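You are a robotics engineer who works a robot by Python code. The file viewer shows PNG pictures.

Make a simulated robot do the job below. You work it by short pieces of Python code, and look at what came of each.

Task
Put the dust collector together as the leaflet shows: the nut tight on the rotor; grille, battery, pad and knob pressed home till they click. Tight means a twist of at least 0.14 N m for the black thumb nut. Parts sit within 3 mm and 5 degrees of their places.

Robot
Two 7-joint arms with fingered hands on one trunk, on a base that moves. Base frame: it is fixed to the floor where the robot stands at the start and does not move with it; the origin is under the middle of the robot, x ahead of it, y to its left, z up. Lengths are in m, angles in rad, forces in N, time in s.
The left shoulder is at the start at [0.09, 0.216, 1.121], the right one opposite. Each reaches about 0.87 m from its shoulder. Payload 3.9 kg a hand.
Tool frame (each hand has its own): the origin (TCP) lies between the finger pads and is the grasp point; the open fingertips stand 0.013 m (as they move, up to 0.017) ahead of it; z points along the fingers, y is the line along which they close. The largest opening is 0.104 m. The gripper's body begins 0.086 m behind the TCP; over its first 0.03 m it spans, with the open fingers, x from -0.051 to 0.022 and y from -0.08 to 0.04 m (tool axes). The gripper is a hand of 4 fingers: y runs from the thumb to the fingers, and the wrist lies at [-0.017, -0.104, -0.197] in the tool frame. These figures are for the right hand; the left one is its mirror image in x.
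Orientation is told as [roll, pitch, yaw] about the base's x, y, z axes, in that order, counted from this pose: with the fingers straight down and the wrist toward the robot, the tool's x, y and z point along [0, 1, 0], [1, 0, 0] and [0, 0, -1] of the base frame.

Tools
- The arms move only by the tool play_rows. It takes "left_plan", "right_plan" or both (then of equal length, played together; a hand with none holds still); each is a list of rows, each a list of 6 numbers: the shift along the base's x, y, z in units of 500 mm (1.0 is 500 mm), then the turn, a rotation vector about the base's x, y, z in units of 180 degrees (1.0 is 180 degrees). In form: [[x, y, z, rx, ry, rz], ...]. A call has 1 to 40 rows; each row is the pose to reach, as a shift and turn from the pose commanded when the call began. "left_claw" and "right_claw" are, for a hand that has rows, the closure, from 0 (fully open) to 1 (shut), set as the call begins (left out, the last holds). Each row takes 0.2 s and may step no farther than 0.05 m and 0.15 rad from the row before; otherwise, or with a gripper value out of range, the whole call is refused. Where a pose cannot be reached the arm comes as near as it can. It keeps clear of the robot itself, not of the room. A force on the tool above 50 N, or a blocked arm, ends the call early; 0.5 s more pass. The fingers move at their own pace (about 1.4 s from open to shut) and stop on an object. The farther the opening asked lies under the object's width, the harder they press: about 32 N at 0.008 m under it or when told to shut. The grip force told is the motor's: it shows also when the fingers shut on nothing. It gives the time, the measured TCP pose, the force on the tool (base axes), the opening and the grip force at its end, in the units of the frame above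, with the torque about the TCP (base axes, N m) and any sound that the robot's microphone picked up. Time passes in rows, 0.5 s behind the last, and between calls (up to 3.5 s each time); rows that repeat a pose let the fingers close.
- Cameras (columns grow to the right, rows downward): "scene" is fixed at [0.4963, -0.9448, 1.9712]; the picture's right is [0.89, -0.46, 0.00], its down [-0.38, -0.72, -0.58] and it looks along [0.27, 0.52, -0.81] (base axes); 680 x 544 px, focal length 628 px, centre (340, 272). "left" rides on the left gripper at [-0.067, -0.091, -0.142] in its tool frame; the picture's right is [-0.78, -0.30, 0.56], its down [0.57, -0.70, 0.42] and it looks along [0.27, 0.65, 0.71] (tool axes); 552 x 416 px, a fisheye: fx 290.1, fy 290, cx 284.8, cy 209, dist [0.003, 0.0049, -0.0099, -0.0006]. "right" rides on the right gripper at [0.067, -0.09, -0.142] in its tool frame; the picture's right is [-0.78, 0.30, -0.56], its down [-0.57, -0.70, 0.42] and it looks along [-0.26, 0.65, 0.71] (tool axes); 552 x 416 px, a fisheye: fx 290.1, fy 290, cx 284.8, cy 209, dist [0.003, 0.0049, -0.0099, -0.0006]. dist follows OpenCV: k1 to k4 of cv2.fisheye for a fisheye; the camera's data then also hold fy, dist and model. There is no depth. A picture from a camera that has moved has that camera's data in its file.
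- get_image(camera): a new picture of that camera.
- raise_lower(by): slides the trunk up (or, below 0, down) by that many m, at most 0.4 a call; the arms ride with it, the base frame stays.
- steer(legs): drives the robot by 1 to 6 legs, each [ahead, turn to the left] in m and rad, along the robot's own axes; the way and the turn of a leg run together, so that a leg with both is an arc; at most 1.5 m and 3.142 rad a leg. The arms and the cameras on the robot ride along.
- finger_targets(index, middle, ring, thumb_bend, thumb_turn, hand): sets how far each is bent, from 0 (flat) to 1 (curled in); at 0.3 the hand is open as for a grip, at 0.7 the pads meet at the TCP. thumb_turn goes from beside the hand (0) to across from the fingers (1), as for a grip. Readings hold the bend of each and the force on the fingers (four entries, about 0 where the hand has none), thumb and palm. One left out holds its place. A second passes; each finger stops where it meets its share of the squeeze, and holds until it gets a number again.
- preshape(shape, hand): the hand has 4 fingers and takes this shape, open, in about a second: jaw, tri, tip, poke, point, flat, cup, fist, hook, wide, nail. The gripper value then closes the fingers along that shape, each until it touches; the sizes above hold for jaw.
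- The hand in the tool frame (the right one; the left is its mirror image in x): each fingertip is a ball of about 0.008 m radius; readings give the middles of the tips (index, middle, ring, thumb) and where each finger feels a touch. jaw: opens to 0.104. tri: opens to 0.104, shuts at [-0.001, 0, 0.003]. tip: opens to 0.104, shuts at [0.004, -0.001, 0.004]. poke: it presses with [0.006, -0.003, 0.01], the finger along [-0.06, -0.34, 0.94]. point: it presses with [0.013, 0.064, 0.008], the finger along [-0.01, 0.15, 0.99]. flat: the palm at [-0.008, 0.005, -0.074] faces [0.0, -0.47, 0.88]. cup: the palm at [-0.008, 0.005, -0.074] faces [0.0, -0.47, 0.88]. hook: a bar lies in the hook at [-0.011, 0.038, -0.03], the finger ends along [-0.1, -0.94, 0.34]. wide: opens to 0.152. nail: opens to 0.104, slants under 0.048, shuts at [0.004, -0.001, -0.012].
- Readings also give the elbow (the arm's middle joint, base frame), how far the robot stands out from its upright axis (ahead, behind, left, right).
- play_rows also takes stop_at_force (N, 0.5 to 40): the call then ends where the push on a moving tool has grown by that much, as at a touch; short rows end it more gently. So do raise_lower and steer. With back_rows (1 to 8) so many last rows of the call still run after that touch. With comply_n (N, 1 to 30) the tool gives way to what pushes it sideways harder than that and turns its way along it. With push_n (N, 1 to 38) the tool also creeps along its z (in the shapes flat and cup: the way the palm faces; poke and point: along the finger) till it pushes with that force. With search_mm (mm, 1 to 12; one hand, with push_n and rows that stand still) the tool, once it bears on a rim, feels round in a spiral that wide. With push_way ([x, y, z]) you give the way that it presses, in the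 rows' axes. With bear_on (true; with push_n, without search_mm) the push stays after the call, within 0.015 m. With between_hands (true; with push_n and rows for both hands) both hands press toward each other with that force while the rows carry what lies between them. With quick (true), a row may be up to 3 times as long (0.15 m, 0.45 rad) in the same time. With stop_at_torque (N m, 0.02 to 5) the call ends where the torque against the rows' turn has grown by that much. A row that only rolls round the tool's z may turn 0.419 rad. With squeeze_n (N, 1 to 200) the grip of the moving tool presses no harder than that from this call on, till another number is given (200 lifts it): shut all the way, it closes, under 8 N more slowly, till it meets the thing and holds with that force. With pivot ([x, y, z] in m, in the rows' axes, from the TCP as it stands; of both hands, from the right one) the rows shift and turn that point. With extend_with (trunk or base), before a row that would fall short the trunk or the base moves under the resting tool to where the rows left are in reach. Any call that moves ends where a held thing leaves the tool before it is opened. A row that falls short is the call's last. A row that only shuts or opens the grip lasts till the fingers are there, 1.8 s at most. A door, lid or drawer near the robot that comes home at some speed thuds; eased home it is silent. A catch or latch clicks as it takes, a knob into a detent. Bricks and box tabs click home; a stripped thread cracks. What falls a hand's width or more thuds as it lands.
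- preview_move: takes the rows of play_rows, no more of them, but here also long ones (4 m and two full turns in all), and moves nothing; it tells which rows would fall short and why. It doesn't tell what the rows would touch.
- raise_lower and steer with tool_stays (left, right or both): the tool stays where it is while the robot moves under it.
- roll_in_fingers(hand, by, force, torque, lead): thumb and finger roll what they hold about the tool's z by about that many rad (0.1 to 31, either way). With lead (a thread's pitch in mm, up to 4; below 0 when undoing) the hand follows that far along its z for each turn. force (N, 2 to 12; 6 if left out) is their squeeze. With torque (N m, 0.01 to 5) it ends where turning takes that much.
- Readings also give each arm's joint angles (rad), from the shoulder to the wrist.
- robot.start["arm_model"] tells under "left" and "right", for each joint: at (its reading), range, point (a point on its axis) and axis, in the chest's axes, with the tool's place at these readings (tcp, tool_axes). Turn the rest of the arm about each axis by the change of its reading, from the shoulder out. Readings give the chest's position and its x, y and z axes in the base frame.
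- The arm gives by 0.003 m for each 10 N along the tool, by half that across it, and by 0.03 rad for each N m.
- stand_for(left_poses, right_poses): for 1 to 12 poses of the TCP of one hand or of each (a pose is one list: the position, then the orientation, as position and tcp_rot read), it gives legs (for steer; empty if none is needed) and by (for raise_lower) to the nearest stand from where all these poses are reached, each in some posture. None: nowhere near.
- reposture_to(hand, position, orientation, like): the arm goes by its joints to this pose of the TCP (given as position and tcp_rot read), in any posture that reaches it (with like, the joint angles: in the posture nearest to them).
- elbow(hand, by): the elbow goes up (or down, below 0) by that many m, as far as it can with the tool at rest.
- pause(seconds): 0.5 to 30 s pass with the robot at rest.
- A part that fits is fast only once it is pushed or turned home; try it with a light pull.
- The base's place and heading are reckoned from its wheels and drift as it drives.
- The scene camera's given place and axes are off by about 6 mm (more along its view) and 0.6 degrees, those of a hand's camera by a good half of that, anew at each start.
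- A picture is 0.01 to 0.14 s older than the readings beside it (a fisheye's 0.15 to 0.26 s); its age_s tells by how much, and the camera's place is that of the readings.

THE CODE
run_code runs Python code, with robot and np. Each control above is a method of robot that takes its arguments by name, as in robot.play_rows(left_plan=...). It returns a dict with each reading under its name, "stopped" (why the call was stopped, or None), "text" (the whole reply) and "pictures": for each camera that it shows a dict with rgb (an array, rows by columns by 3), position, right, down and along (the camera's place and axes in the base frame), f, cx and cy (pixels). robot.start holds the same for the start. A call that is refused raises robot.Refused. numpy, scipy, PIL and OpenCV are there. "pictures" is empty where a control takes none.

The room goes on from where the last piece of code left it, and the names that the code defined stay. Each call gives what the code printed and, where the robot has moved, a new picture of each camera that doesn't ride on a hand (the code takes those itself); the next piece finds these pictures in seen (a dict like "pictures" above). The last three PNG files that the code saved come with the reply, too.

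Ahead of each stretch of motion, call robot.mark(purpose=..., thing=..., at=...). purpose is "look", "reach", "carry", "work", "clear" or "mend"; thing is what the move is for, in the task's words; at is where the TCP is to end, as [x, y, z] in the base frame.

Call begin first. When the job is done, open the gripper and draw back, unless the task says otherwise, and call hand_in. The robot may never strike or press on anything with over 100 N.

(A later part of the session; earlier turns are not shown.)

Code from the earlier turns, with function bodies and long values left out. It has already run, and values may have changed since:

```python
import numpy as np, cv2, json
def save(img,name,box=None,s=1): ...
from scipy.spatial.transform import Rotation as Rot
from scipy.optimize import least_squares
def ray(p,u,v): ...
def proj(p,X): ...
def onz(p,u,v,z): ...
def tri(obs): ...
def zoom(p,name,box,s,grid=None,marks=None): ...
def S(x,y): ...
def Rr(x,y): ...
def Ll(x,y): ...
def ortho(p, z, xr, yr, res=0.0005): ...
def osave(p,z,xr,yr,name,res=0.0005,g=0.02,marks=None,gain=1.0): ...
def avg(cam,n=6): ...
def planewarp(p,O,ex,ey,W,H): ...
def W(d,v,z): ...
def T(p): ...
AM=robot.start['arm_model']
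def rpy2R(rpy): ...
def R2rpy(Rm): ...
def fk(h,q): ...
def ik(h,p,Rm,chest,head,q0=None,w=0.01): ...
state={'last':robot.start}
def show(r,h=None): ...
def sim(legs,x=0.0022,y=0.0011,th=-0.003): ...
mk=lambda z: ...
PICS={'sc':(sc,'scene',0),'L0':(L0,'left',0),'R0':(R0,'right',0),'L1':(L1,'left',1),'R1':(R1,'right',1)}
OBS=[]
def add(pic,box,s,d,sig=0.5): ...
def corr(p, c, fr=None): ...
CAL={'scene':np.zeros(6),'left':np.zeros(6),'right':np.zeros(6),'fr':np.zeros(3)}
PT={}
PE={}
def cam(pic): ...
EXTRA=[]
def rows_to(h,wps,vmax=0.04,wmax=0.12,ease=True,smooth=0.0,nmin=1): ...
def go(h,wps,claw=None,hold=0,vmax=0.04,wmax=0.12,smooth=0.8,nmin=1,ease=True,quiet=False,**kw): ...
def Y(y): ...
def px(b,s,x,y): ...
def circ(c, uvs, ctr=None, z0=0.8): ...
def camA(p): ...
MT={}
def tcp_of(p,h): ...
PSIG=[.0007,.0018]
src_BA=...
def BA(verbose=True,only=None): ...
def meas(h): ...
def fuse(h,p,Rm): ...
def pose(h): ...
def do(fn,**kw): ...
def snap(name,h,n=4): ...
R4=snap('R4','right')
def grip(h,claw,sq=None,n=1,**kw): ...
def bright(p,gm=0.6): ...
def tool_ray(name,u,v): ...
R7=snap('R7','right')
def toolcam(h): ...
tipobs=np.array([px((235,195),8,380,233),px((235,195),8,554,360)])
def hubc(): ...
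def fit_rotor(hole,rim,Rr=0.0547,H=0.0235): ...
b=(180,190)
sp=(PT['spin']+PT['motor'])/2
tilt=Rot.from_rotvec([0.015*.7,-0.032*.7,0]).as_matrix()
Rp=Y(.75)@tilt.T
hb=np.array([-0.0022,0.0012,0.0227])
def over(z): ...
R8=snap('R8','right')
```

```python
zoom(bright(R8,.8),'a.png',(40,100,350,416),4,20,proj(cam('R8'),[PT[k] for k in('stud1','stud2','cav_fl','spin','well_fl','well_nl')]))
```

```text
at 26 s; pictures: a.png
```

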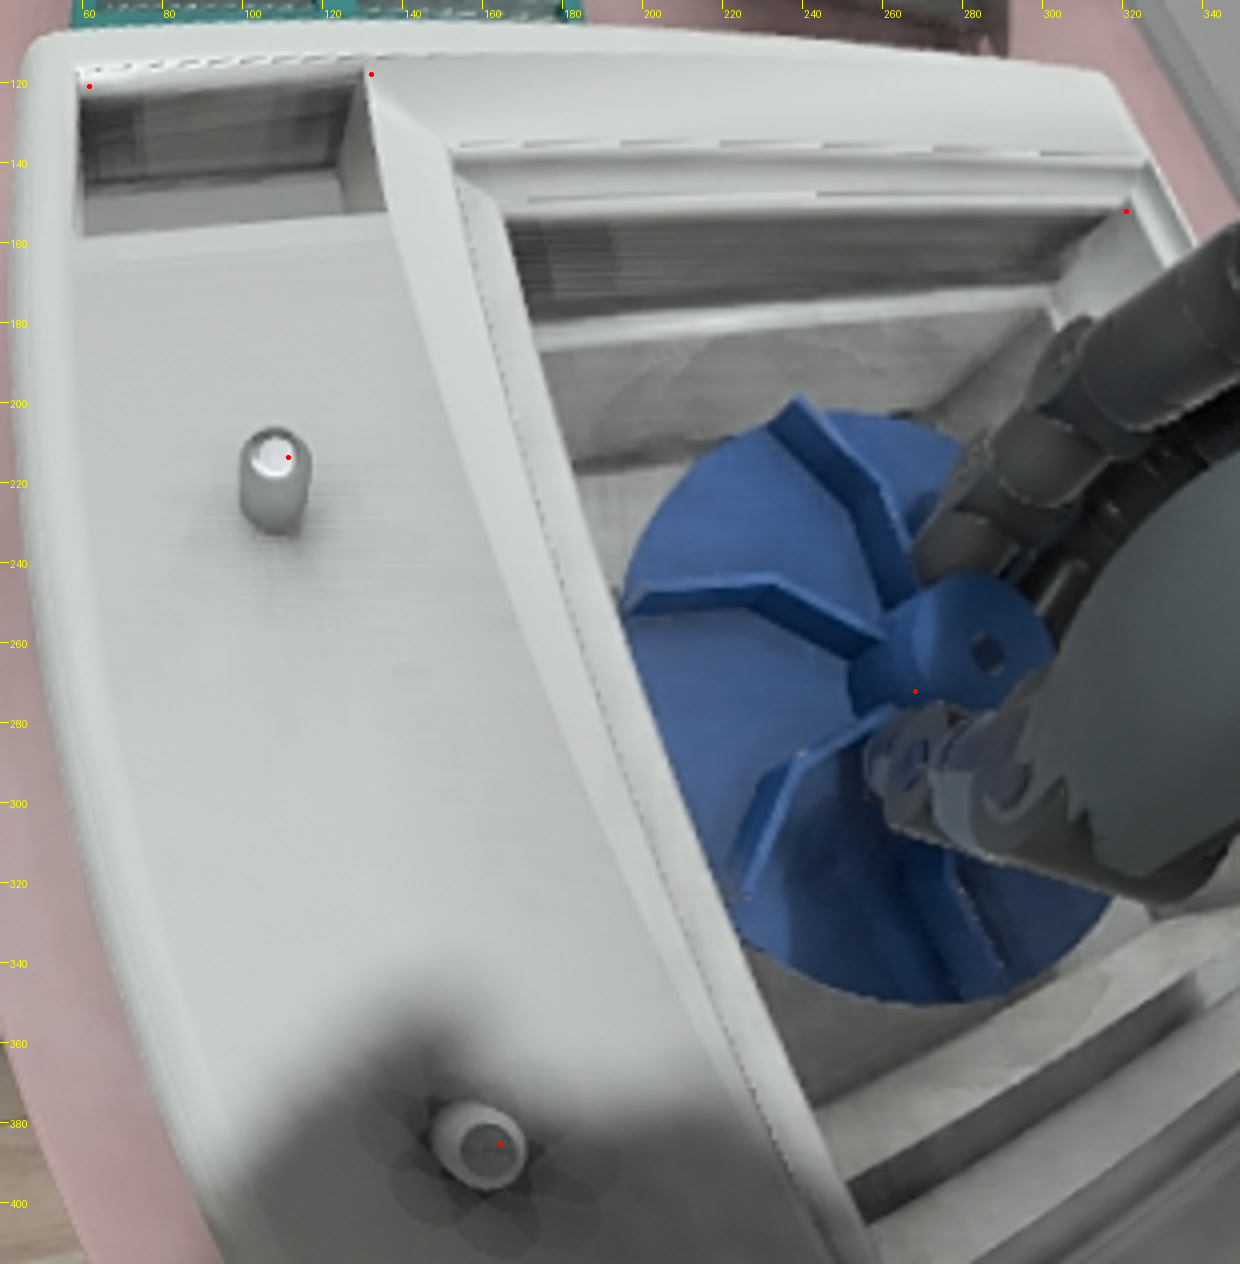

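```python
add('R8',(40,100),4,dict(stud1=(273,457),stud2=(489,1151),cav_fl=(1131,203)),0.4)
BA(only=['spin','motor','stud1','stud2','stud3','nut','cav_fl'])
print(PE['R8'],PE['R7'])
c8=cam('R8');tc=toolcam('right')
b=(40,100)
x,e=fit_rotor(px(b,4,988,652),[px(b,4,*q) for q in [(626,585),(660,505),(720,450),(850,409),(940,428),(770,953),(830,988),(915,1005),(1030,980),(1100,915)]]);print(x,e)
n=Rot.from_rotvec([x[3],x[4],0]).apply([0,0,1.]);hb=x[:3]+0.026*n
Rt=camA(c8)@camA(tc).T;tt=c8['position']-Rt@tc['position']
print(tt,pose('right')[0],'hole bottom',tt+Rt@hb,'spin',PT['spin'],'axis',Rt@n)
```

```text
rms 0.5256796756602844
scene [ 0.0022  0.0006  0.001   0.0047 -0.0003 -0.0002]
left [ 0.0022  0.0006 -0.0001 -0.0062  0.0013 -0.001 ]
right [ 0.0016 -0.0007 -0.0058 -0.0012 -0.0007 -0.0054]
fr [-0.0003 -0.0045  0.0056]
cav_fl [ 0.9166 -0.2262  0.8826] T [ 0.7821 -0.5288  0.8826] sd [1.4 1.4 1.7]
motor [ 0.8796 -0.3194  0.8139] T [ 0.7152 -0.6035  0.8139] sd [1.2 1.  2. ]
nut [ 0.988  -0.2586  0.8152] T [ 0.838  -0.5839  0.8152] sd [1.9 1.6 3.5]
spin [ 0.8805 -0.3196  0.8437] T [ 0.7159 -0.604   0.8437] sd [1.1 1.  1.6]
stud1 [ 0.7723 -0.3228  0.8998] T [ 0.6133 -0.5696  0.8998] sd [1.  0.9 1.4]
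stud2 [ 0.7971 -0.388   0.8993] T [ 0.6141 -0.6394  0.8993] sd [1.  0.8 1.3]
stud3 [ 0.8146 -0.4348  0.9   ] T [ 0.6143 -0.6893  0.9   ] sd [1.  0.8 1.3]
[ 0.0001  0.0001  0.0011 -0.0012 -0.0006  0.0003] [ 0.0002  0.0002 -0.0003 -0.0006  0.0027 -0.0009]
[-0.0016  0.0017 -0.0029 -0.0107 -0.0151] 0.7585538522150853
[ 0.8789 -0.3206  0.8639] [ 0.8782 -0.3208  0.8648] hole bottom [ 0.8813 -0.3193  0.8409] spin [ 0.8805 -0.3196  0.8437] axis [ 0.0092  0.0219 -0.9997]
at 26 s; pictures: none, as the robot has not moved
```

```python
robot.mark(purpose='work',thing='rotor',at=[0.879,-0.320,0.836])
r=do('play_rows',right_plan=[[0.]*6]*5,push_n=7,search_mm=4,push_way=[0,0,-1]);show(r,'right');print(r['text'][:600])
R9=snap('R9','right');zoom(bright(R9),'a.png',(170,170,370,370),5,20)
```

```text
t 45.7 stopped: None
right pos [0.877, -0.3205, 0.8345] T [ 0.7124 -0.6036  0.8345] rot [0.021, -0.015, 1.097] F [7.0, 2.9, 3.8] M [0.06, -0.08, -0.02] gap 0.0192 grip 14.1
   q [-0.07, 0.726, -0.243, 2.047, 0.88, -1.079, -0.283] ff [11.9, 8.2, 0.1, 0.0, 13.3, 0.0] tips [[0.0083, 0.0164, 0.0053], [-0.011, 0.0177, 0.004], [-0.0296, -0.004, -0.0645], [-0.0003, -0.0186, 0.0025]]
  * left_mean force [0.06, -0.06, 0.0]
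  * right_mean force [0.16, 1.28, 3.74]
  * right_touch [[0.0066, 0.0131, 0.005], [-0.0108, 0.0134, 0.0042], None, [-0.0005, -0.0141, 0.0019]]
  * right joints allow a turn about the tool's z of [2.269, -3.316]
  * the right tool went since the first touch [-0.0016, 0.0002, 0.0002]
time_s: 45.7
left_position: [0.8807, -0.047, 1.2581]
left_tcp_rot: [0.001, 0.002, 0.375]
left_ft_force: [-0.7, -0.6, -0.7]
left_mean force: [0.06, -0.06, 0.0]
left_moment: [0.03, 0.01, 0.0]
left_finger_gap: 0.1037
left_gripper_force: 0.0
left_shape: jaw
left_bend: [0.3, 0.3, 0.3, 0.3, 0.98]
left_finger forces: [0.0, 0.1, 0.1, 0.0, 0.0, 0.0]
left_fingertips: [[-0.0112, 0.0587, 0.003], [0.0109, 0.0599, 0.0041], [0.0355, 0.0602, 0.0006], [-0.0001, -0.0603, 0.0012]]
left_joint angles: [1.773, 0.871, -1.101, 1.449, -1.81, 1.548, -2.192]
left_elbow: [0.5327, 0.1515, 1.3625]
right_position: [0.877, -
at 46 s; pictures: scene, a.png
```

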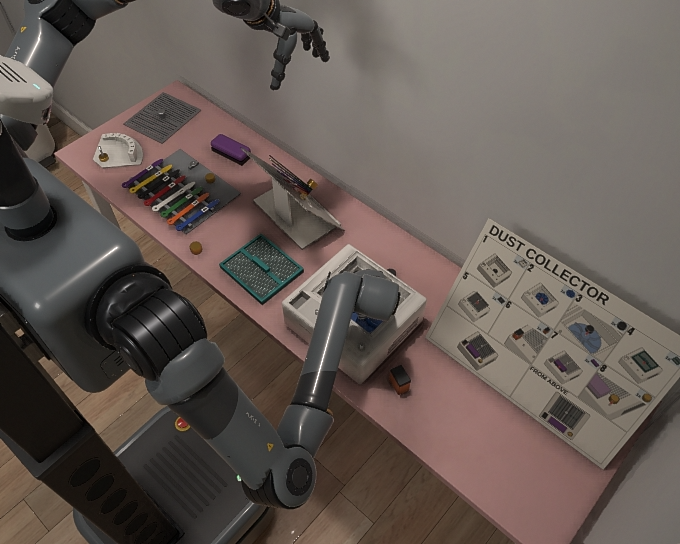

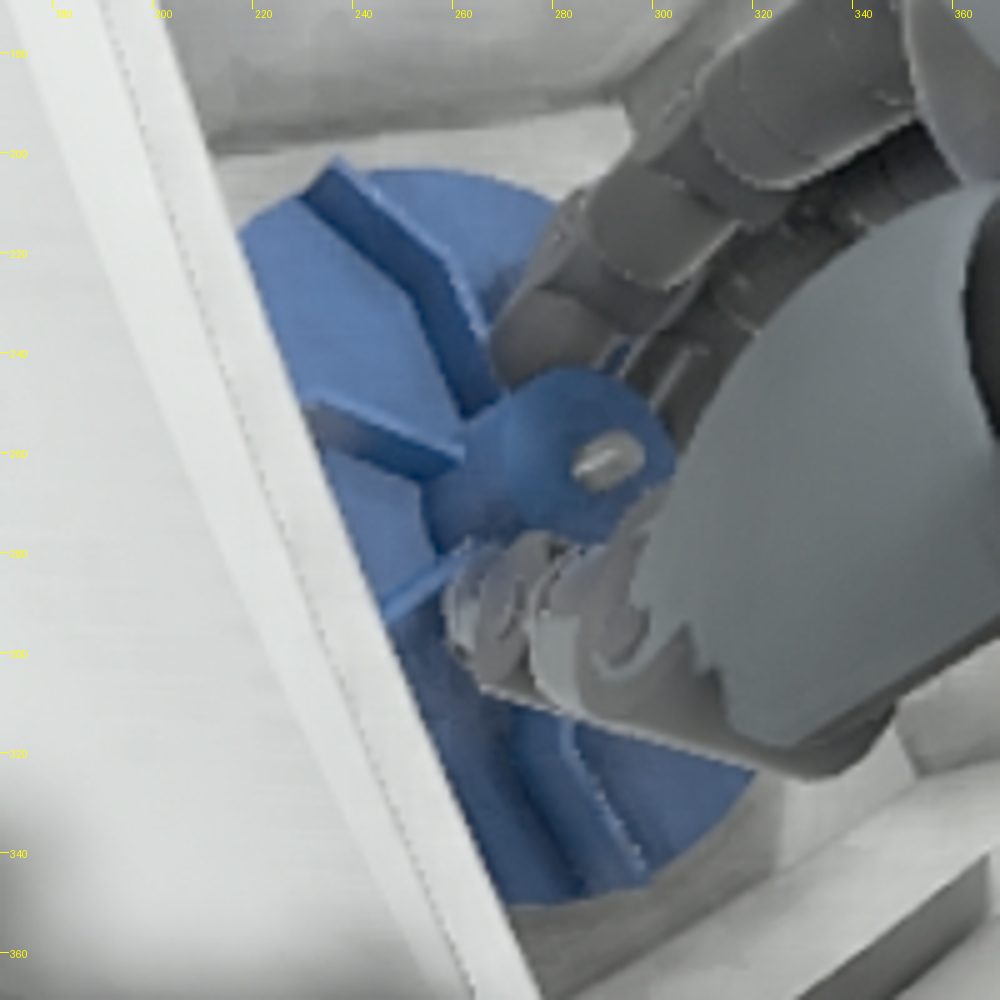

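```python
robot.mark(purpose='clear',thing='rotor',at=[0.88,-0.32,0.94])
r=grip('right',0.66)
p,Rm=pose('right')
r=go('right',[([sp[0],sp[1],0.86],Y(.75)),([sp[0],sp[1],0.90],Y(.8)),(W(.76,-.598,.95),Y(1.0))],vmax=0.035)
R10=snap('R10','right');save(R10['rgb'],'r.png',None,2)
chest=np.array(r['chest position']);head=r['robot x, y, heading'][2];print(chest,head)
def segd(a,b,c,d):
    s=np.linspace(0,1,40)[:,None];A=a+s*(b-a);B=c+s*(d-c);return np.linalg.norm(A[:,None]-B[None],axis=2).min()
def armgeo(h,q):
    m=AM[h];Rm=np.eye(3);t=np.zeros(3);ps=[];ax=[]
    for i in range(7):
        a=np.array(m['axis'][i]);a=a/np.linalg.norm(a);p=np.array(m['point'][i])
        ps.append(Rm@p+t);ax.append(Rm@a)
        Ri=Rot.from_rotvec(a*(q[i]-m['at'][i])).as_matrix();t=t+Rm@(p-Ri@p);Rm=Rm@Ri
    Rc=Rot.from_euler('z',head).as_matrix();return np.array(ps)@Rc.T+chest,np.array(ax)@Rc.T
for y in (1.0,1.2,1.4):
    q,e,mg,ps=ik('right',W(.838,-.584,.81),Y(y),chest,head,r['right_joint angles'])
    ps,ax=armgeo('right',q);j6=ps[4]+ax[4]*((ps[5]-ps[4])@ax[4])
    print(y,np.round(q,2),'wrist',T(ps[5]),'j6',T(j6),'d wrist',segd(ps[5],ps[6],PT['leafBL'],PT['leafTL']),'d fore',segd(ps[4],j6,PT['leafBL'],PT['leafTL']))
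```

```text
t 48.1 stopped: None
right pos [0.8776, -0.3197, 0.8359] T [ 0.7132 -0.6031  0.8359] rot [0.019, -0.015, 1.097] F [1.2, 0.8, 0.2] M [0.04, 0.04, -0.02] gap 0.0358 grip 0.1
   q [-0.066, 0.726, -0.244, 2.042, 0.881, -1.08, -0.284] ff [0.0, 0.1, 0.1, 0.0, 0.0, 0.0] tips [[0.0089, 0.026, 0.0038], [-0.0113, 0.0254, 0.0046], [-0.0297, -0.0069, -0.0553], [0.0, -0.0263, 0.003]]
  * left_mean force [-0.02, 0.0, -0.03]
  * right_mean force [0.51, 0.35, 0.21]
  * right joints allow a turn about the tool's z of [2.269, -3.316]
t 49.7 stopped: None
right pos [0.9176, -0.2974, 0.9478] T [ 0.7585 -0.596   0.9478] rot [-0.001, 0.007, 1.36] F [0.0, 0.1, 0.1] M [0.03, 0.0, -0.02] gap 0.0357 grip 0.1
   q [0.244, 0.838, -0.185, 2.007, 1.21, -1.351, -0.415] ff [0.1, 0.0, 0.0, 0.1, 0.0, 0.0] tips [[0.0088, 0.0246, 0.0046], [-0.0113, 0.0254, 0.0046], [-0.0305, -0.0072, -0.0544], [0.0, -0.0263, 0.003]]
  * right joints allow a turn about the tool's z of [1.92, -2.967]
[ 0.3358 -0.2743  1.2375] 0.375
1.0 [ 0.5   0.76 -0.58  1.45  1.27 -0.98 -0.64] wrist [ 0.7958 -0.681   1.0066] j6 [ 0.7702 -0.6296  1.0288] d wrist 0.09241984466500303 d fore 0.15432161715856843
1.2 [ 0.57  0.74 -0.58  1.34  1.41 -1.09 -0.91] wrist [ 0.8159 -0.6874  1.0066] j6 [ 0.7947 -0.6376  1.0359] d wrist 0.07745323256306909 d fore 0.1364755557500775
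1.4 [ 0.67  0.73 -0.65  1.21  1.55 -1.18 -1.15] wrist [ 0.8369 -0.6898  1.0066] j6 [ 0.8198 -0.6413  1.0405] d wrist 0.06391491412668751 d fore 0.12176850176281727
at 50 s; pictures: scene, r.png
```

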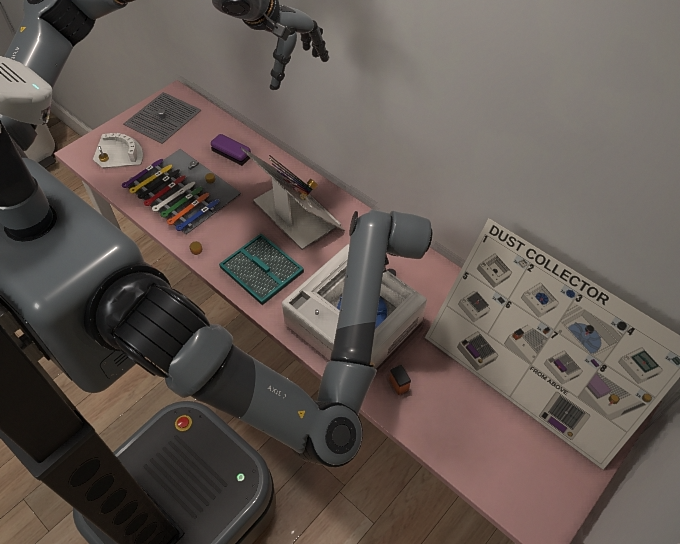

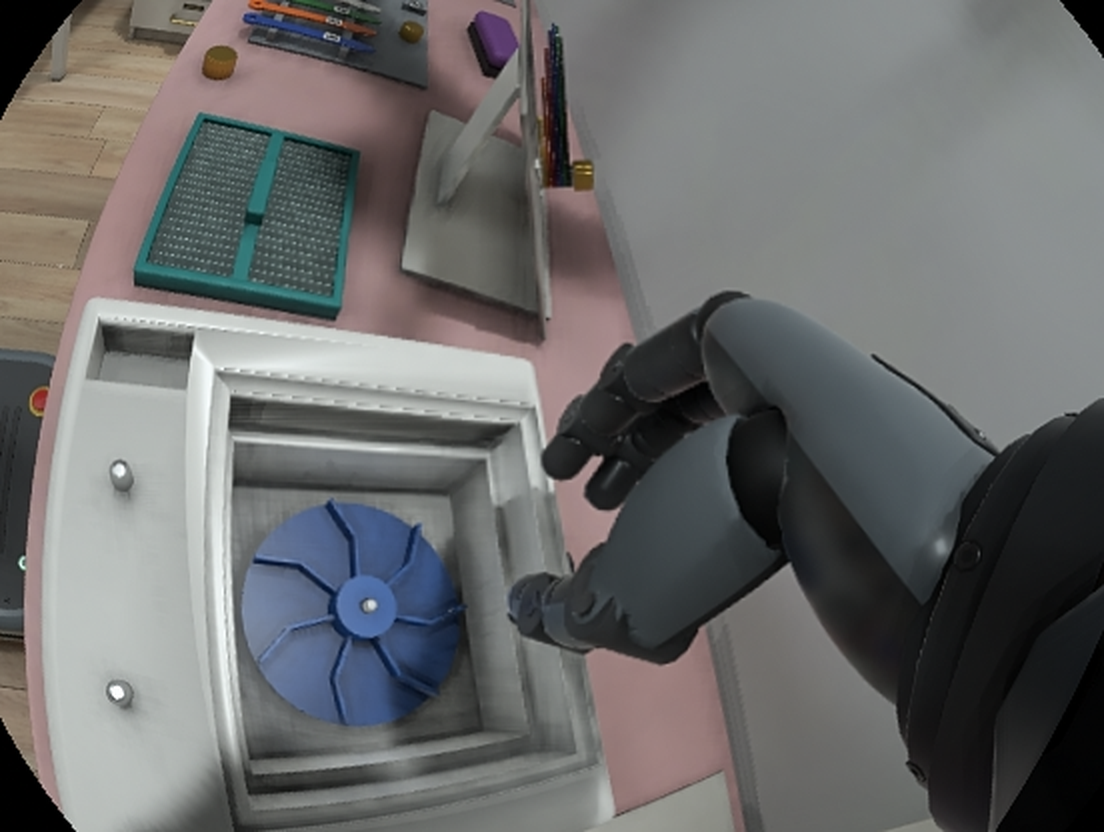

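```python
zoom(R10,'l.png',(20,130,320,416),4,20,proj(cam('R10'),[PT[k] for k in('stud1','stud2','cav_fl','cav_fr','spin','filt_fr','filt_nr')]))
robot.mark(purpose='reach',thing='black thumb nut',at=[0.988,-0.259,0.81])
r=do('preshape',shape='tip',hand='right');show(r,'right');print(r['right_bend'])
Rn=Y(1.25)
pn=PT['nut'].copy()
r=go('right',[(np.r_[pn[:2],0.915]-Rn@[.004,0,0],Rn)],claw=0.55,vmax=0.03)
R11=snap('R11','right');save(R11['rgb'],'r.png',None,2)
```

```text
t 50.6 stopped: None
right pos [0.9175, -0.2973, 0.9477] T [ 0.7584 -0.5958  0.9477] rot [0.001, 0.003, 1.357] F [-0.6, -0.1, 0.5] M [-0.04, 0.0, -0.01] gap 0.0939 grip 0.1
   q [0.243, 0.838, -0.185, 2.009, 1.206, -1.349, -0.414] ff [0.0, 0.1, 0.0, 0.1, 0.1, 0.0] tips [[0.0121, 0.0535, 0.0036], [-0.0111, -0.0037, -0.0438], [-0.0305, -0.0072, -0.0544], [0.0014, -0.0597, 0.0001]]
[0.33, 0.92, 0.95, 0.36, 0.97]
t 52.2 stopped: None
right pos [0.9904, -0.2579, 0.9125] T [ 0.8404 -0.584   0.9125] rot [0.01, 0.001, 1.606] F [0.5, 0.0, 0.3] M [-0.02, 0.01, -0.03] gap 0.0491 grip 0.1
   q [0.581, 0.712, -0.344, 1.489, 1.339, -1.386, -0.829] ff [0.1, 0.0, 0.0, 0.0, 0.0, 0.0] tips [[0.0084, 0.0301, 0.0034], [-0.011, -0.0035, -0.0459], [-0.0305, -0.0072, -0.0544], [0.0001, -0.0343, 0.0027]]
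  * right joints allow a turn about the tool's z of [3.84, -1.396]
at 52 s; pictures: scene, l.png, r.png
```

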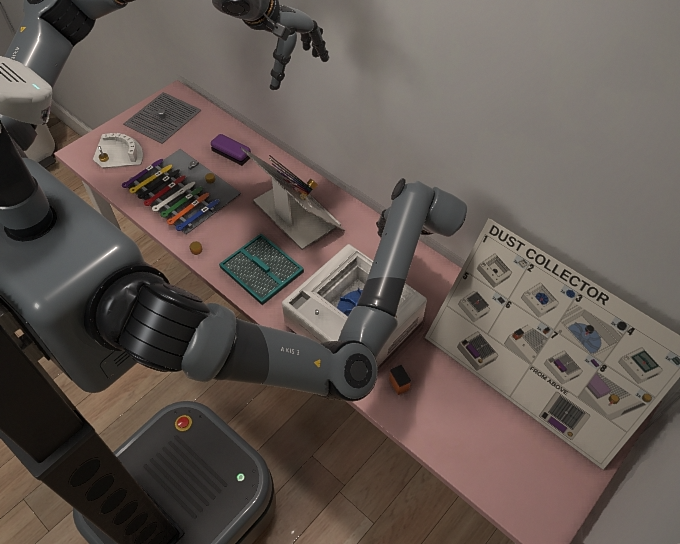

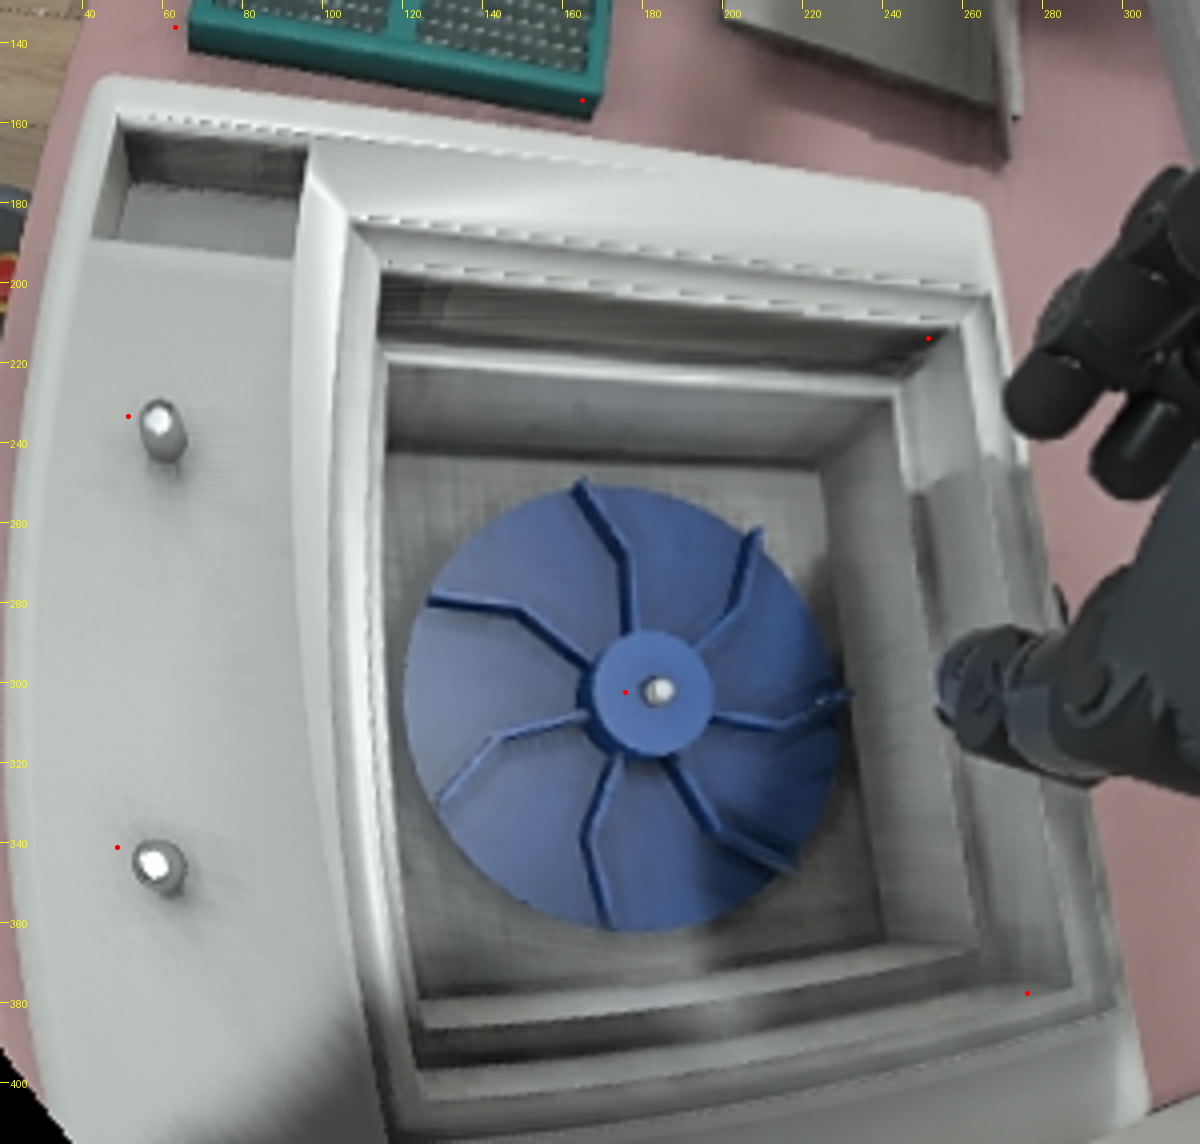

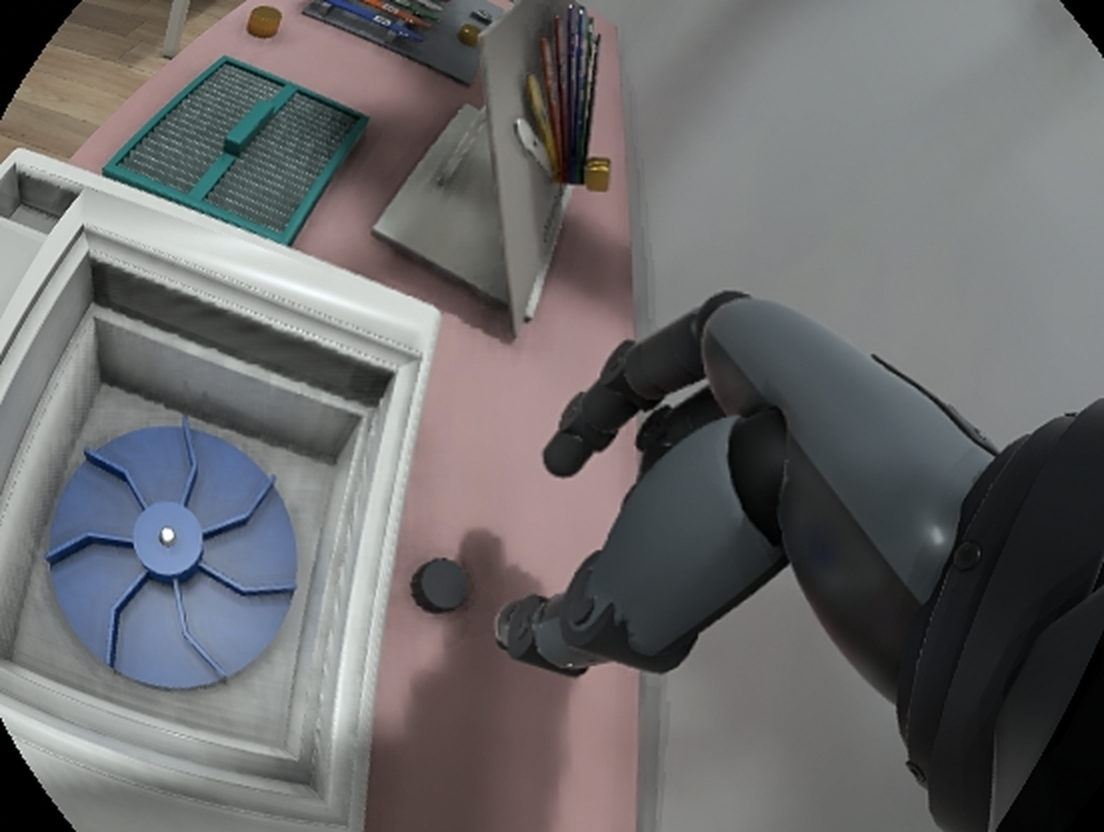

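```python
zoom(bright(R11,.8),'a.png',(0,60,260,416),3.5,20)
zoom(bright(R11,.5),'r.png',(190,265,250,325),12,10,proj(cam('R11'),PT['nut']))
zoom(bright(R10,.8),'l.png',(40,0,300,180),5,20)
```

```text
at 52 s; pictures: a.png, r.png, l.png
```

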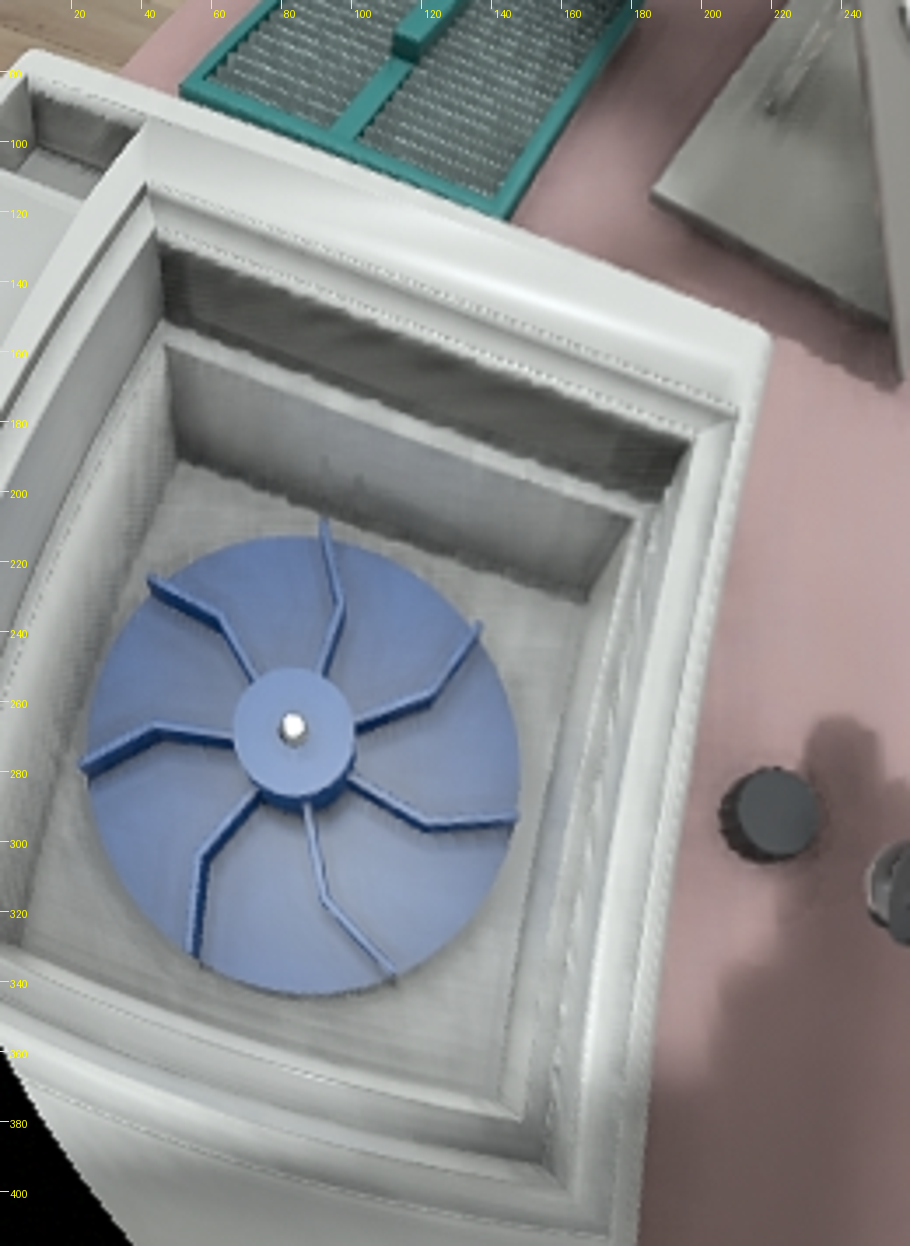

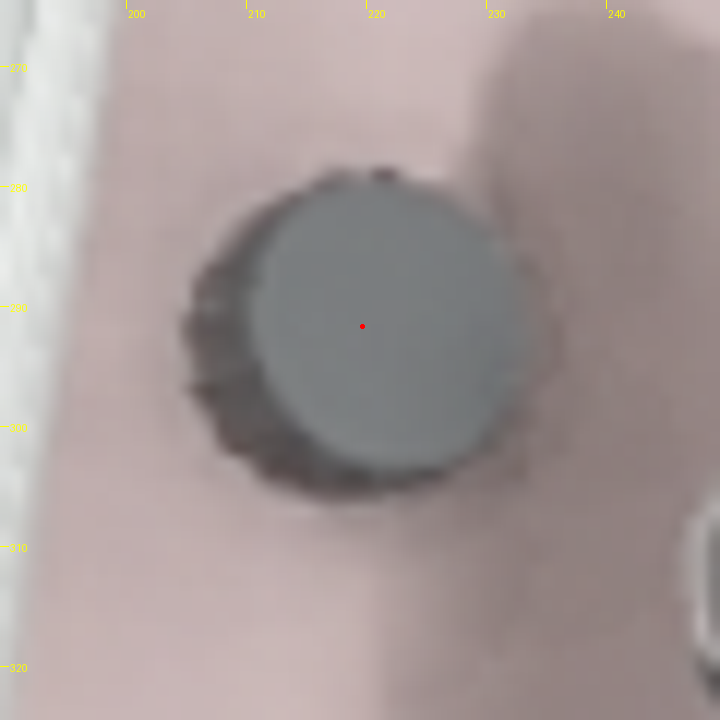

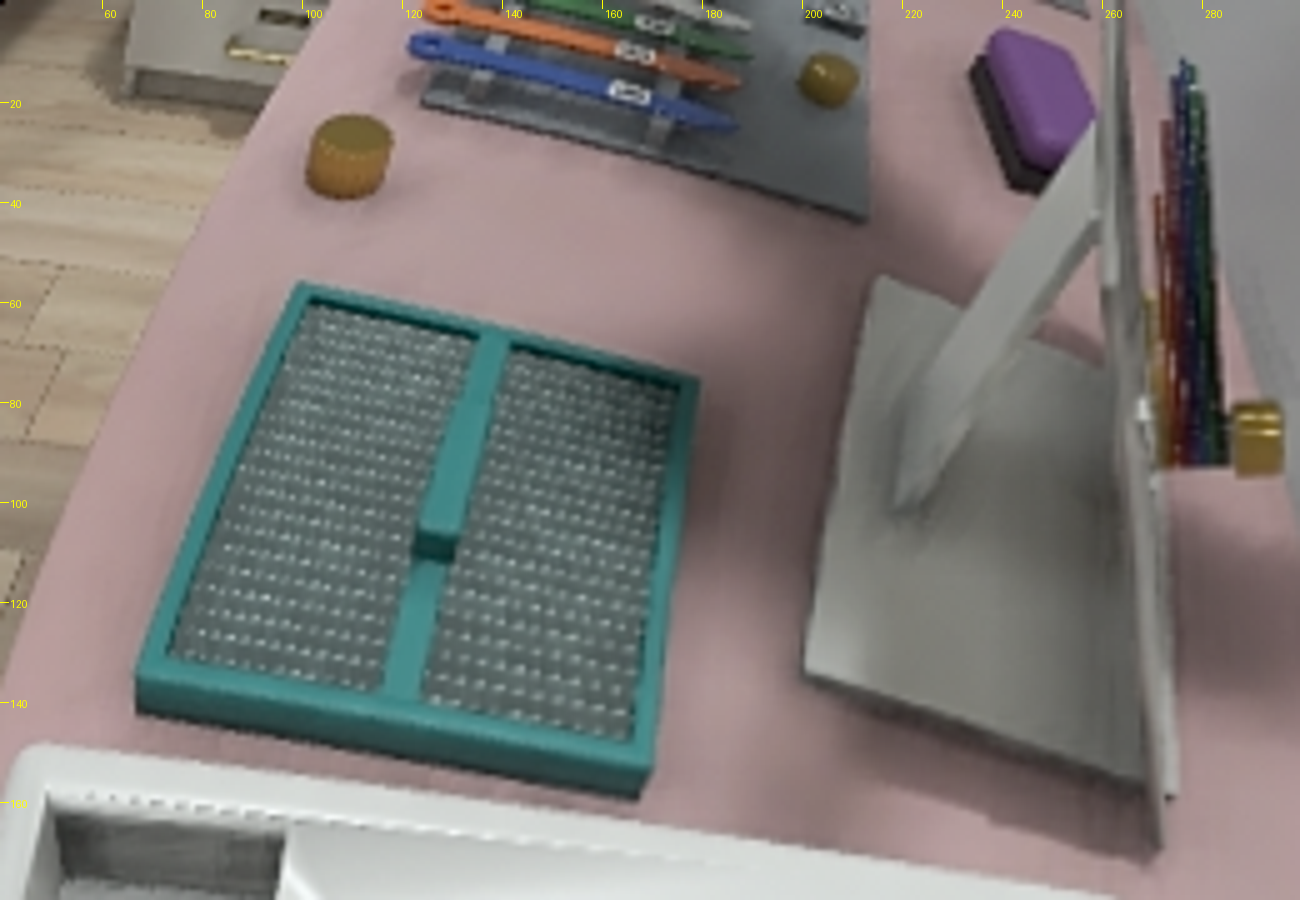

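```python
for n in ('R4','R5','R6','R7','R8','R10','R11'):
    p=PICS[n][0];print(n,p['tcp_raw'][0]-p['tcp'][0],Rot.from_matrix(p['tcp_raw'][1]@p['tcp'][1].T).as_rotvec())
def setpose(p,h,t,Rm):
    p['position']=t+Rm@MT[h][0];p['right'],p['down'],p['along']=(Rm@MT[h][1]).T;p['tcp']=(t,Rm)
def mixpose(a,b,w=0.5):
    return a[0]*(1-w)+b[0]*w,Rot.from_rotvec(w*Rot.from_matrix(b[1]@a[1].T).as_rotvec()).as_matrix()@a[1]
for n in ('R7','R10','R11'):
    p=PICS[n][0];setpose(p,'right',*mixpose(p['tcp'],p['tcp_raw'],0.7))
def snap(name,h,n=4):
    p=avg(h,n);t,Rm=tcp_of(p,h);p['tcp_raw']=(t,Rm)
    m=meas(h)
    if np.linalg.norm(m[0]-t)<0.003: t,Rm=mixpose((t,Rm),m,0.35)
    setpose(p,h,t,Rm);p['tips']=np.array(state['last'][h+'_fingertips']);PICS[name]=(p,h,1);EPO[name]=state['epoch'];return p
state['epoch']=1
EPO={'R10':1,'R11':1};HP={1:np.zeros(3)}
HC=W(.70,-.604,0)
def ish(n): return n.startswith(('stud','spin','motor','cav_','well_','v','h_','reb_','low_'))
def hmove(P,e):
    if e==0: return np.array(P)
    x=HP[e];return (np.array(P)-HC)@Rot.from_euler('z',x[2]).as_matrix().T+HC+[x[0],x[1],0]
def HPT(n,e=None): return hmove(PT[n],state['epoch'] if e is None else e)
src2=src_BA.replace("np.concatenate([PT[n] for n in names])]","np.concatenate([HP[e] for e in HP]),np.concatenate([PT[n] for n in names])]")
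src2=src2.replace("n0=21+6*len(pics)","n1=21+6*len(pics);n0=n1+3*len(HP);hm=np.array([ish(n) for n in names])[:,None]")
src2=src2.replace("        res=[]\n","        for i,e in enumerate(HP): HP[e]=x[n1+3*i:n1+3+3*i]\n        PPe={e:np.where(hm,hmove(PP,e),PP) for e in [0]+list(HP)}\n        res=[]\n")
src2=src2.replace("PP[arr[k][2]]","PPe[EPO.get(k,0)][arr[k][2]]")
src2=src2.replace("        for e in EXTRA","        res+=[x[n1:n0]/.05]\n        for e in EXTRA")
src2=src2.replace("        for k in CAL: print(k,CAL[k])","        for k in CAL: print(k,CAL[k])\n        print('HP',HP)")
exec(src2);PSIG[:]=[.0007,.0025]
add('R10',(20,130),4,dict(stud1=(157,417),stud2=(153,863),spin=(660,690),cav_fl=(956,327),cav_fr=(1073,988),cav_nl=(383,270),cav_nr=(422,1098),reb_fl=(992,295),reb_nl=(351,222),low_fl=(893,399),low_fr=(977,950),low_nl=(386,363),low_nr=(420,1028),well_a=(117,118),well_b=(311,147),well_c=(91,238)),0.5)
add('R10',(40,0),5,dict(filt_nl=(298,282),filt_fl=(700,379),filt_fr=(652,763),filt_nr=(137,674),stand=(805,670),knob=(355,135),filtb_nr=(137,713),filtb_fr=(640,800),fh_n=(417,528),fh_f=(459,532),tray=(868,214)),0.5)
add('R7',(50,0),6,dict(fh_n=(334,487),fh_f=(378,487),tray=(683,92)),0.5)
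add('R7',(50,100),4,dict(cav_nl=(335,184),reb_fl=(800,124),reb_nl=(301,146),low_fl=(735,232),well_a=(79,104),well_b=(252,97),well_c=(88,207)),0.5)
add('R8',(40,100),4,dict(cav_nl=(500,208),reb_fl=(1146,158),reb_nl=(451,148),low_fl=(1046,305),well_a=(77,72),well_b=(365,66),well_c=(84,238)),0.6)
add('R11',(0,60),3.5,dict(spin=(293,725),cav_fl=(694,441),cav_nl=(158,238),reb_fl=(738,413),reb_nl=(148,189),low_fl=(636,519),low_nl=(165,343),well_b=(145,119),stand=(651,192),filt_nr=(180,89)),0.6)
add('R11',(190,265),12,dict(nut=(391,323)),0.3)
BA(only=['spin','stud1','stud2','stud3','nut','cav_fl','cav_fr','cav_nl','cav_nr','reb_fl','reb_nl','low_fl','low_nl','well_a','well_b','well_c','filt_nr','filtb_nr','fh_n','fh_f'])
print(PE['R10'],PE['R11']);print(HPT('spin'),T(HPT('spin')))
c=cam('R11');b=(190,265)
print('nut top',circ(c,[px(b,12,*q) for q in [(250,315),(370,178),(531,330),(410,468)]],PT['nut']))
print('nut bottom',[T(onz(c,*px(b,12,*q),0.799)-PT['nut']) for q in [(185,325),(222,440),(345,500)]])
```

```text
R4 [ 0.0006  0.0006 -0.0003] [-0.0002 -0.0018  0.0003]
R5 [ 0.0009 -0.0002  0.0014] [ 0.0003 -0.0012 -0.0011]
R6 [ 0.0006 -0.0001  0.0013] [-0.0002 -0.0012 -0.0008]
R7 [ 0.0007 -0.0002 -0.001 ] [-0.0017 -0.0028 -0.0014]
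R8 [-0.001  -0.0005  0.    ] [-0.0001 -0.0004  0.0001]
R10 [-0.0012  0.0007  0.0002] [-0.0039  0.0001  0.0021]
R11 [-0.0009 -0.0002 -0.002 ] [-0.0012  0.0042  0.0024]
rms 0.6171273599461841
 bad R7 cav_fl [ 0.4618 -1.1009]
scene [ 0.0024  0.0001  0.      0.005   0.0001 -0.0001]
left [ 0.0012  0.0009 -0.0005 -0.005   0.0005 -0.001 ]
right [ 0.0017 -0.0005 -0.0065  0.0005 -0.0011 -0.0032]
fr [-0.0015 -0.005   0.0066]
HP {1: array([0.0018, 0.0002, 0.0062])}
cav_fl [ 0.9153 -0.2273  0.8848] T [ 0.7805 -0.5294  0.8848] sd [1.  1.1 1.5]
cav_fr [ 0.9668 -0.3664  0.8868] T [ 0.7808 -0.6777  0.8868] sd [1.  0.9 1.4]
cav_nl [ 0.7944 -0.2714  0.8837] T [ 0.6519 -0.529   0.8837] sd [0.9 1.  1.6]
fh_f [ 0.7452 -0.1257  0.8253] T [ 0.656  -0.3753  0.8253] sd [1.6 4.5 4.6]
fh_n [ 0.7361 -0.1322  0.8276] T [ 0.6451 -0.3782  0.8276] sd [1.6 4.3 4.5]
filt_nr [ 0.6964 -0.1964  0.8141] T [ 0.5858 -0.4248  0.8141] sd [1.1 1.2 1.8]
low_fl [ 0.9142 -0.2345  0.8558] T [ 0.777  -0.5358  0.8558] sd [1.1 1.2 1.7]
low_nl [ 0.7997 -0.2769  0.8554] T [ 0.6549 -0.536   0.8554] sd [1.1 1.2 2.2]
nut [ 0.9884 -0.2575  0.8154] T [ 0.8387 -0.583   0.8154] sd [1.3 1.4 3.2]
reb_fl [ 0.9193 -0.2172  0.8895] T [ 0.7878 -0.5213  0.8895] sd [1.1 1.3 1.7]
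reb_nl [ 0.785  -0.2672  0.8887] T [ 0.6445 -0.5218  0.8887] sd [0.9 1.1 1.6]
spin [ 0.8801 -0.3191  0.8443] T [ 0.7158 -0.6034  0.8443] sd [0.9 0.8 1.5]
stud1 [ 0.772  -0.3224  0.9002] T [ 0.6132 -0.5691  0.9002] sd [0.9 0.8 1.4]
stud2 [ 0.7968 -0.388   0.9001] T [ 0.6138 -0.6393  0.9001] sd [0.9 0.7 1.3]
stud3 [ 0.8143 -0.4344  0.9004] T [ 0.6142 -0.6888  0.9004] sd [0.9 0.7 1.3]
well_a [ 0.731  -0.2713  0.8913] T [ 0.5924 -0.507   0.8913] sd [1.1 1.5 2.1]
well_b [ 0.7701 -0.2576  0.8908] T [ 0.6338 -0.5077  0.8908] sd [1.  1.2 1.6]
well_c [ 0.7408 -0.2952  0.89  ] T [ 0.5933 -0.5328  0.89  ] sd [1.1 1.4 2.3]
[-0.0048  0.0008  0.0017 -0.0064 -0.0013  0.005 ] [ 0.0009  0.     -0.0015  0.0031 -0.0008 -0.0014]
[ 0.8819 -0.3189  0.8443] [ 0.7176 -0.6038  0.8443]
nut top (array([0.8159, 0.0116]), np.float64(0.00011568374397602846))
nut bottom [array([-0.0114,  0.0004, -0.0164]), array([-0.007 , -0.0083, -0.0164]), array([ 0.004 , -0.0109, -0.0164])]
at 52 s; pictures: none, as the robot has not moved
```

```python
R11b=snap('R11b','right')
print(R11b['tcp_raw'][0],R2rpy(R11b['tcp_raw'][1]),R11['tcp_raw'][0],R2rpy(R11['tcp_raw'][1]),pose('right')[0],R11b['age_s'])
g1=cv2.cvtColor(R11['rgb'],cv2.COLOR_RGB2GRAY);g2=cv2.cvtColor(R11b['rgb'],cv2.COLOR_RGB2GRAY)
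P0=np.float32([[o[2],o[3]] for o in OBS if o[0]=='R11'])
P1,st,_=cv2.calcOpticalFlowPyrLK(g1,g2,P0,None,winSize=(15,15))
print(P1-P0)
```

```text
[ 0.9906 -0.2586  0.9121] [0.0071 0.0015 1.6062] [ 0.9906 -0.2586  0.9121] [0.0071 0.0015 1.6062] [ 0.9915 -0.2584  0.9141] 0.221
[[ 0.0004 -0.0026]
 [ 0.074   0.0147]
 [-0.0329 -0.0773]
 [-0.0206 -0.1161]
 [-0.0025 -0.0603]
 [ 0.0508  0.0801]
 [ 0.0234  0.077 ]
 [ 0.1432 -0.0751]
 [-0.0067 -0.01  ]
 [-0.1867  0.0012]
 [-2.5178 -3.3613]]
at 52 s; pictures: none, as the robot has not moved
```

```python
del PICS['R11b']
pn=PT['nut'].copy();off=np.array([.004,-.001,0])
tg=lambda z:np.r_[pn[:2],z]-Rn@off
r=go('right',[(tg(.87),Rn)],vmax=0.025,claw=0.62)
r=go('right',[(tg(.815),Rn)],vmax=0.01,stop_at_force=3,ease=False)
R12=snap('R12','right');save(bright(R12,.7)['rgb'],'r.png',None,2)
```

```text
t 53.4 stopped: None
right pos [0.9897, -0.2556, 0.8701] T [ 0.8406 -0.5816  0.8701] rot [-0.002, -0.001, 1.606] F [-0.1, -0.7, 0.2] M [0.02, 0.01, -0.02] gap 0.0395 grip 0.1
   q [0.552, 0.672, -0.377, 1.426, 1.306, -1.309, -0.897] ff [0.0, 0.0, 0.0, 0.0, 0.0, 0.0] tips [[0.0093, 0.026, 0.0037], [-0.011, -0.0035, -0.0459], [-0.0305, -0.0072, -0.0544], [-0.0001, -0.0292, 0.0032]]
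  * right joints allow a turn about the tool's z of [3.665, -1.047]
t 56.0 stopped: None
right pos [0.9902, -0.2556, 0.813] T [ 0.841  -0.5818  0.813 ] rot [-0.002, -0.001, 1.606] F [0.5, -0.1, -0.2] M [0.01, 0.01, 0.0] gap 0.0399 grip 0.0
   q [0.545, 0.613, -0.414, 1.29, 1.288, -1.229, -1.0] ff [0.0, 0.0, 0.0, 0.0, 0.0, 0.0] tips [[0.0093, 0.026, 0.0037], [-0.011, -0.0035, -0.0459], [-0.0305, -0.0072, -0.0544], [-0.0001, -0.0292, 0.0032]]
  * right joints allow a turn about the tool's z of [3.491, -0.698]
at 56 s; pictures: scene, r.png
```

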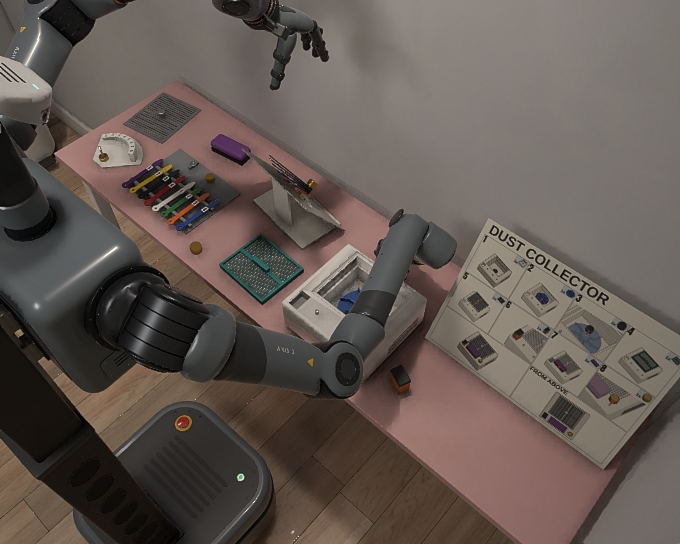

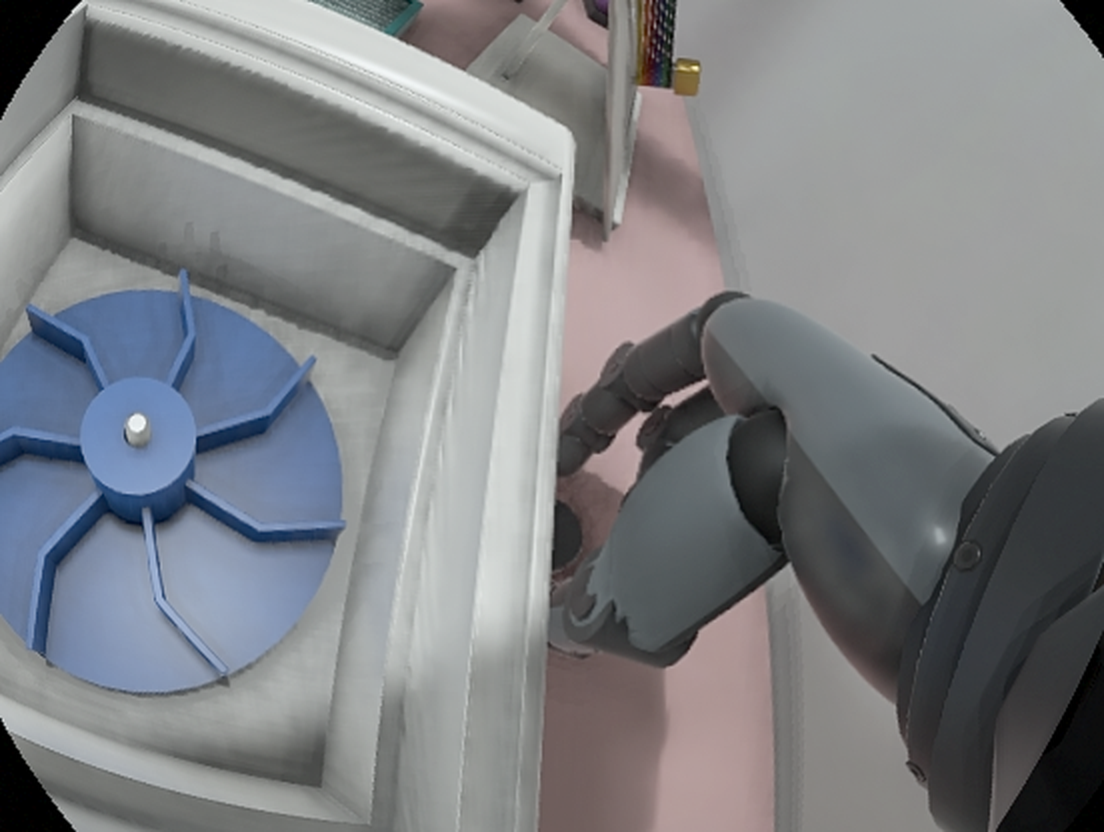

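```python
def ring(c,r,n=24,R_=np.eye(3)): 
    a=np.linspace(0,2*np.pi,n,endpoint=False);return np.array(c)+(R_@np.stack([r*np.cos(a),r*np.sin(a),0*a])).T
c=cam('R12');t,Rm=R12['tcp'];print(t,Rm.T@(pn-t))
zoom(bright(R12,.5),'a.png',(245,210,335,330),8,10,np.vstack([proj(c,ring(pn,.0116)),proj(c,t+R12['tips'][[0,3]]@Rm.T)]))
zoom(bright(R12,.8),'r.png',(0,0,300,416),3,20,proj(c,[HPT(k) for k in('spin','cav_fl','cav_nl','reb_fl','low_fl','low_nl')]))
```

```text
[ 0.991  -0.2558  0.8129] [ 0.0026 -0.0017 -0.0025]
at 56 s; pictures: a.png, r.png
```

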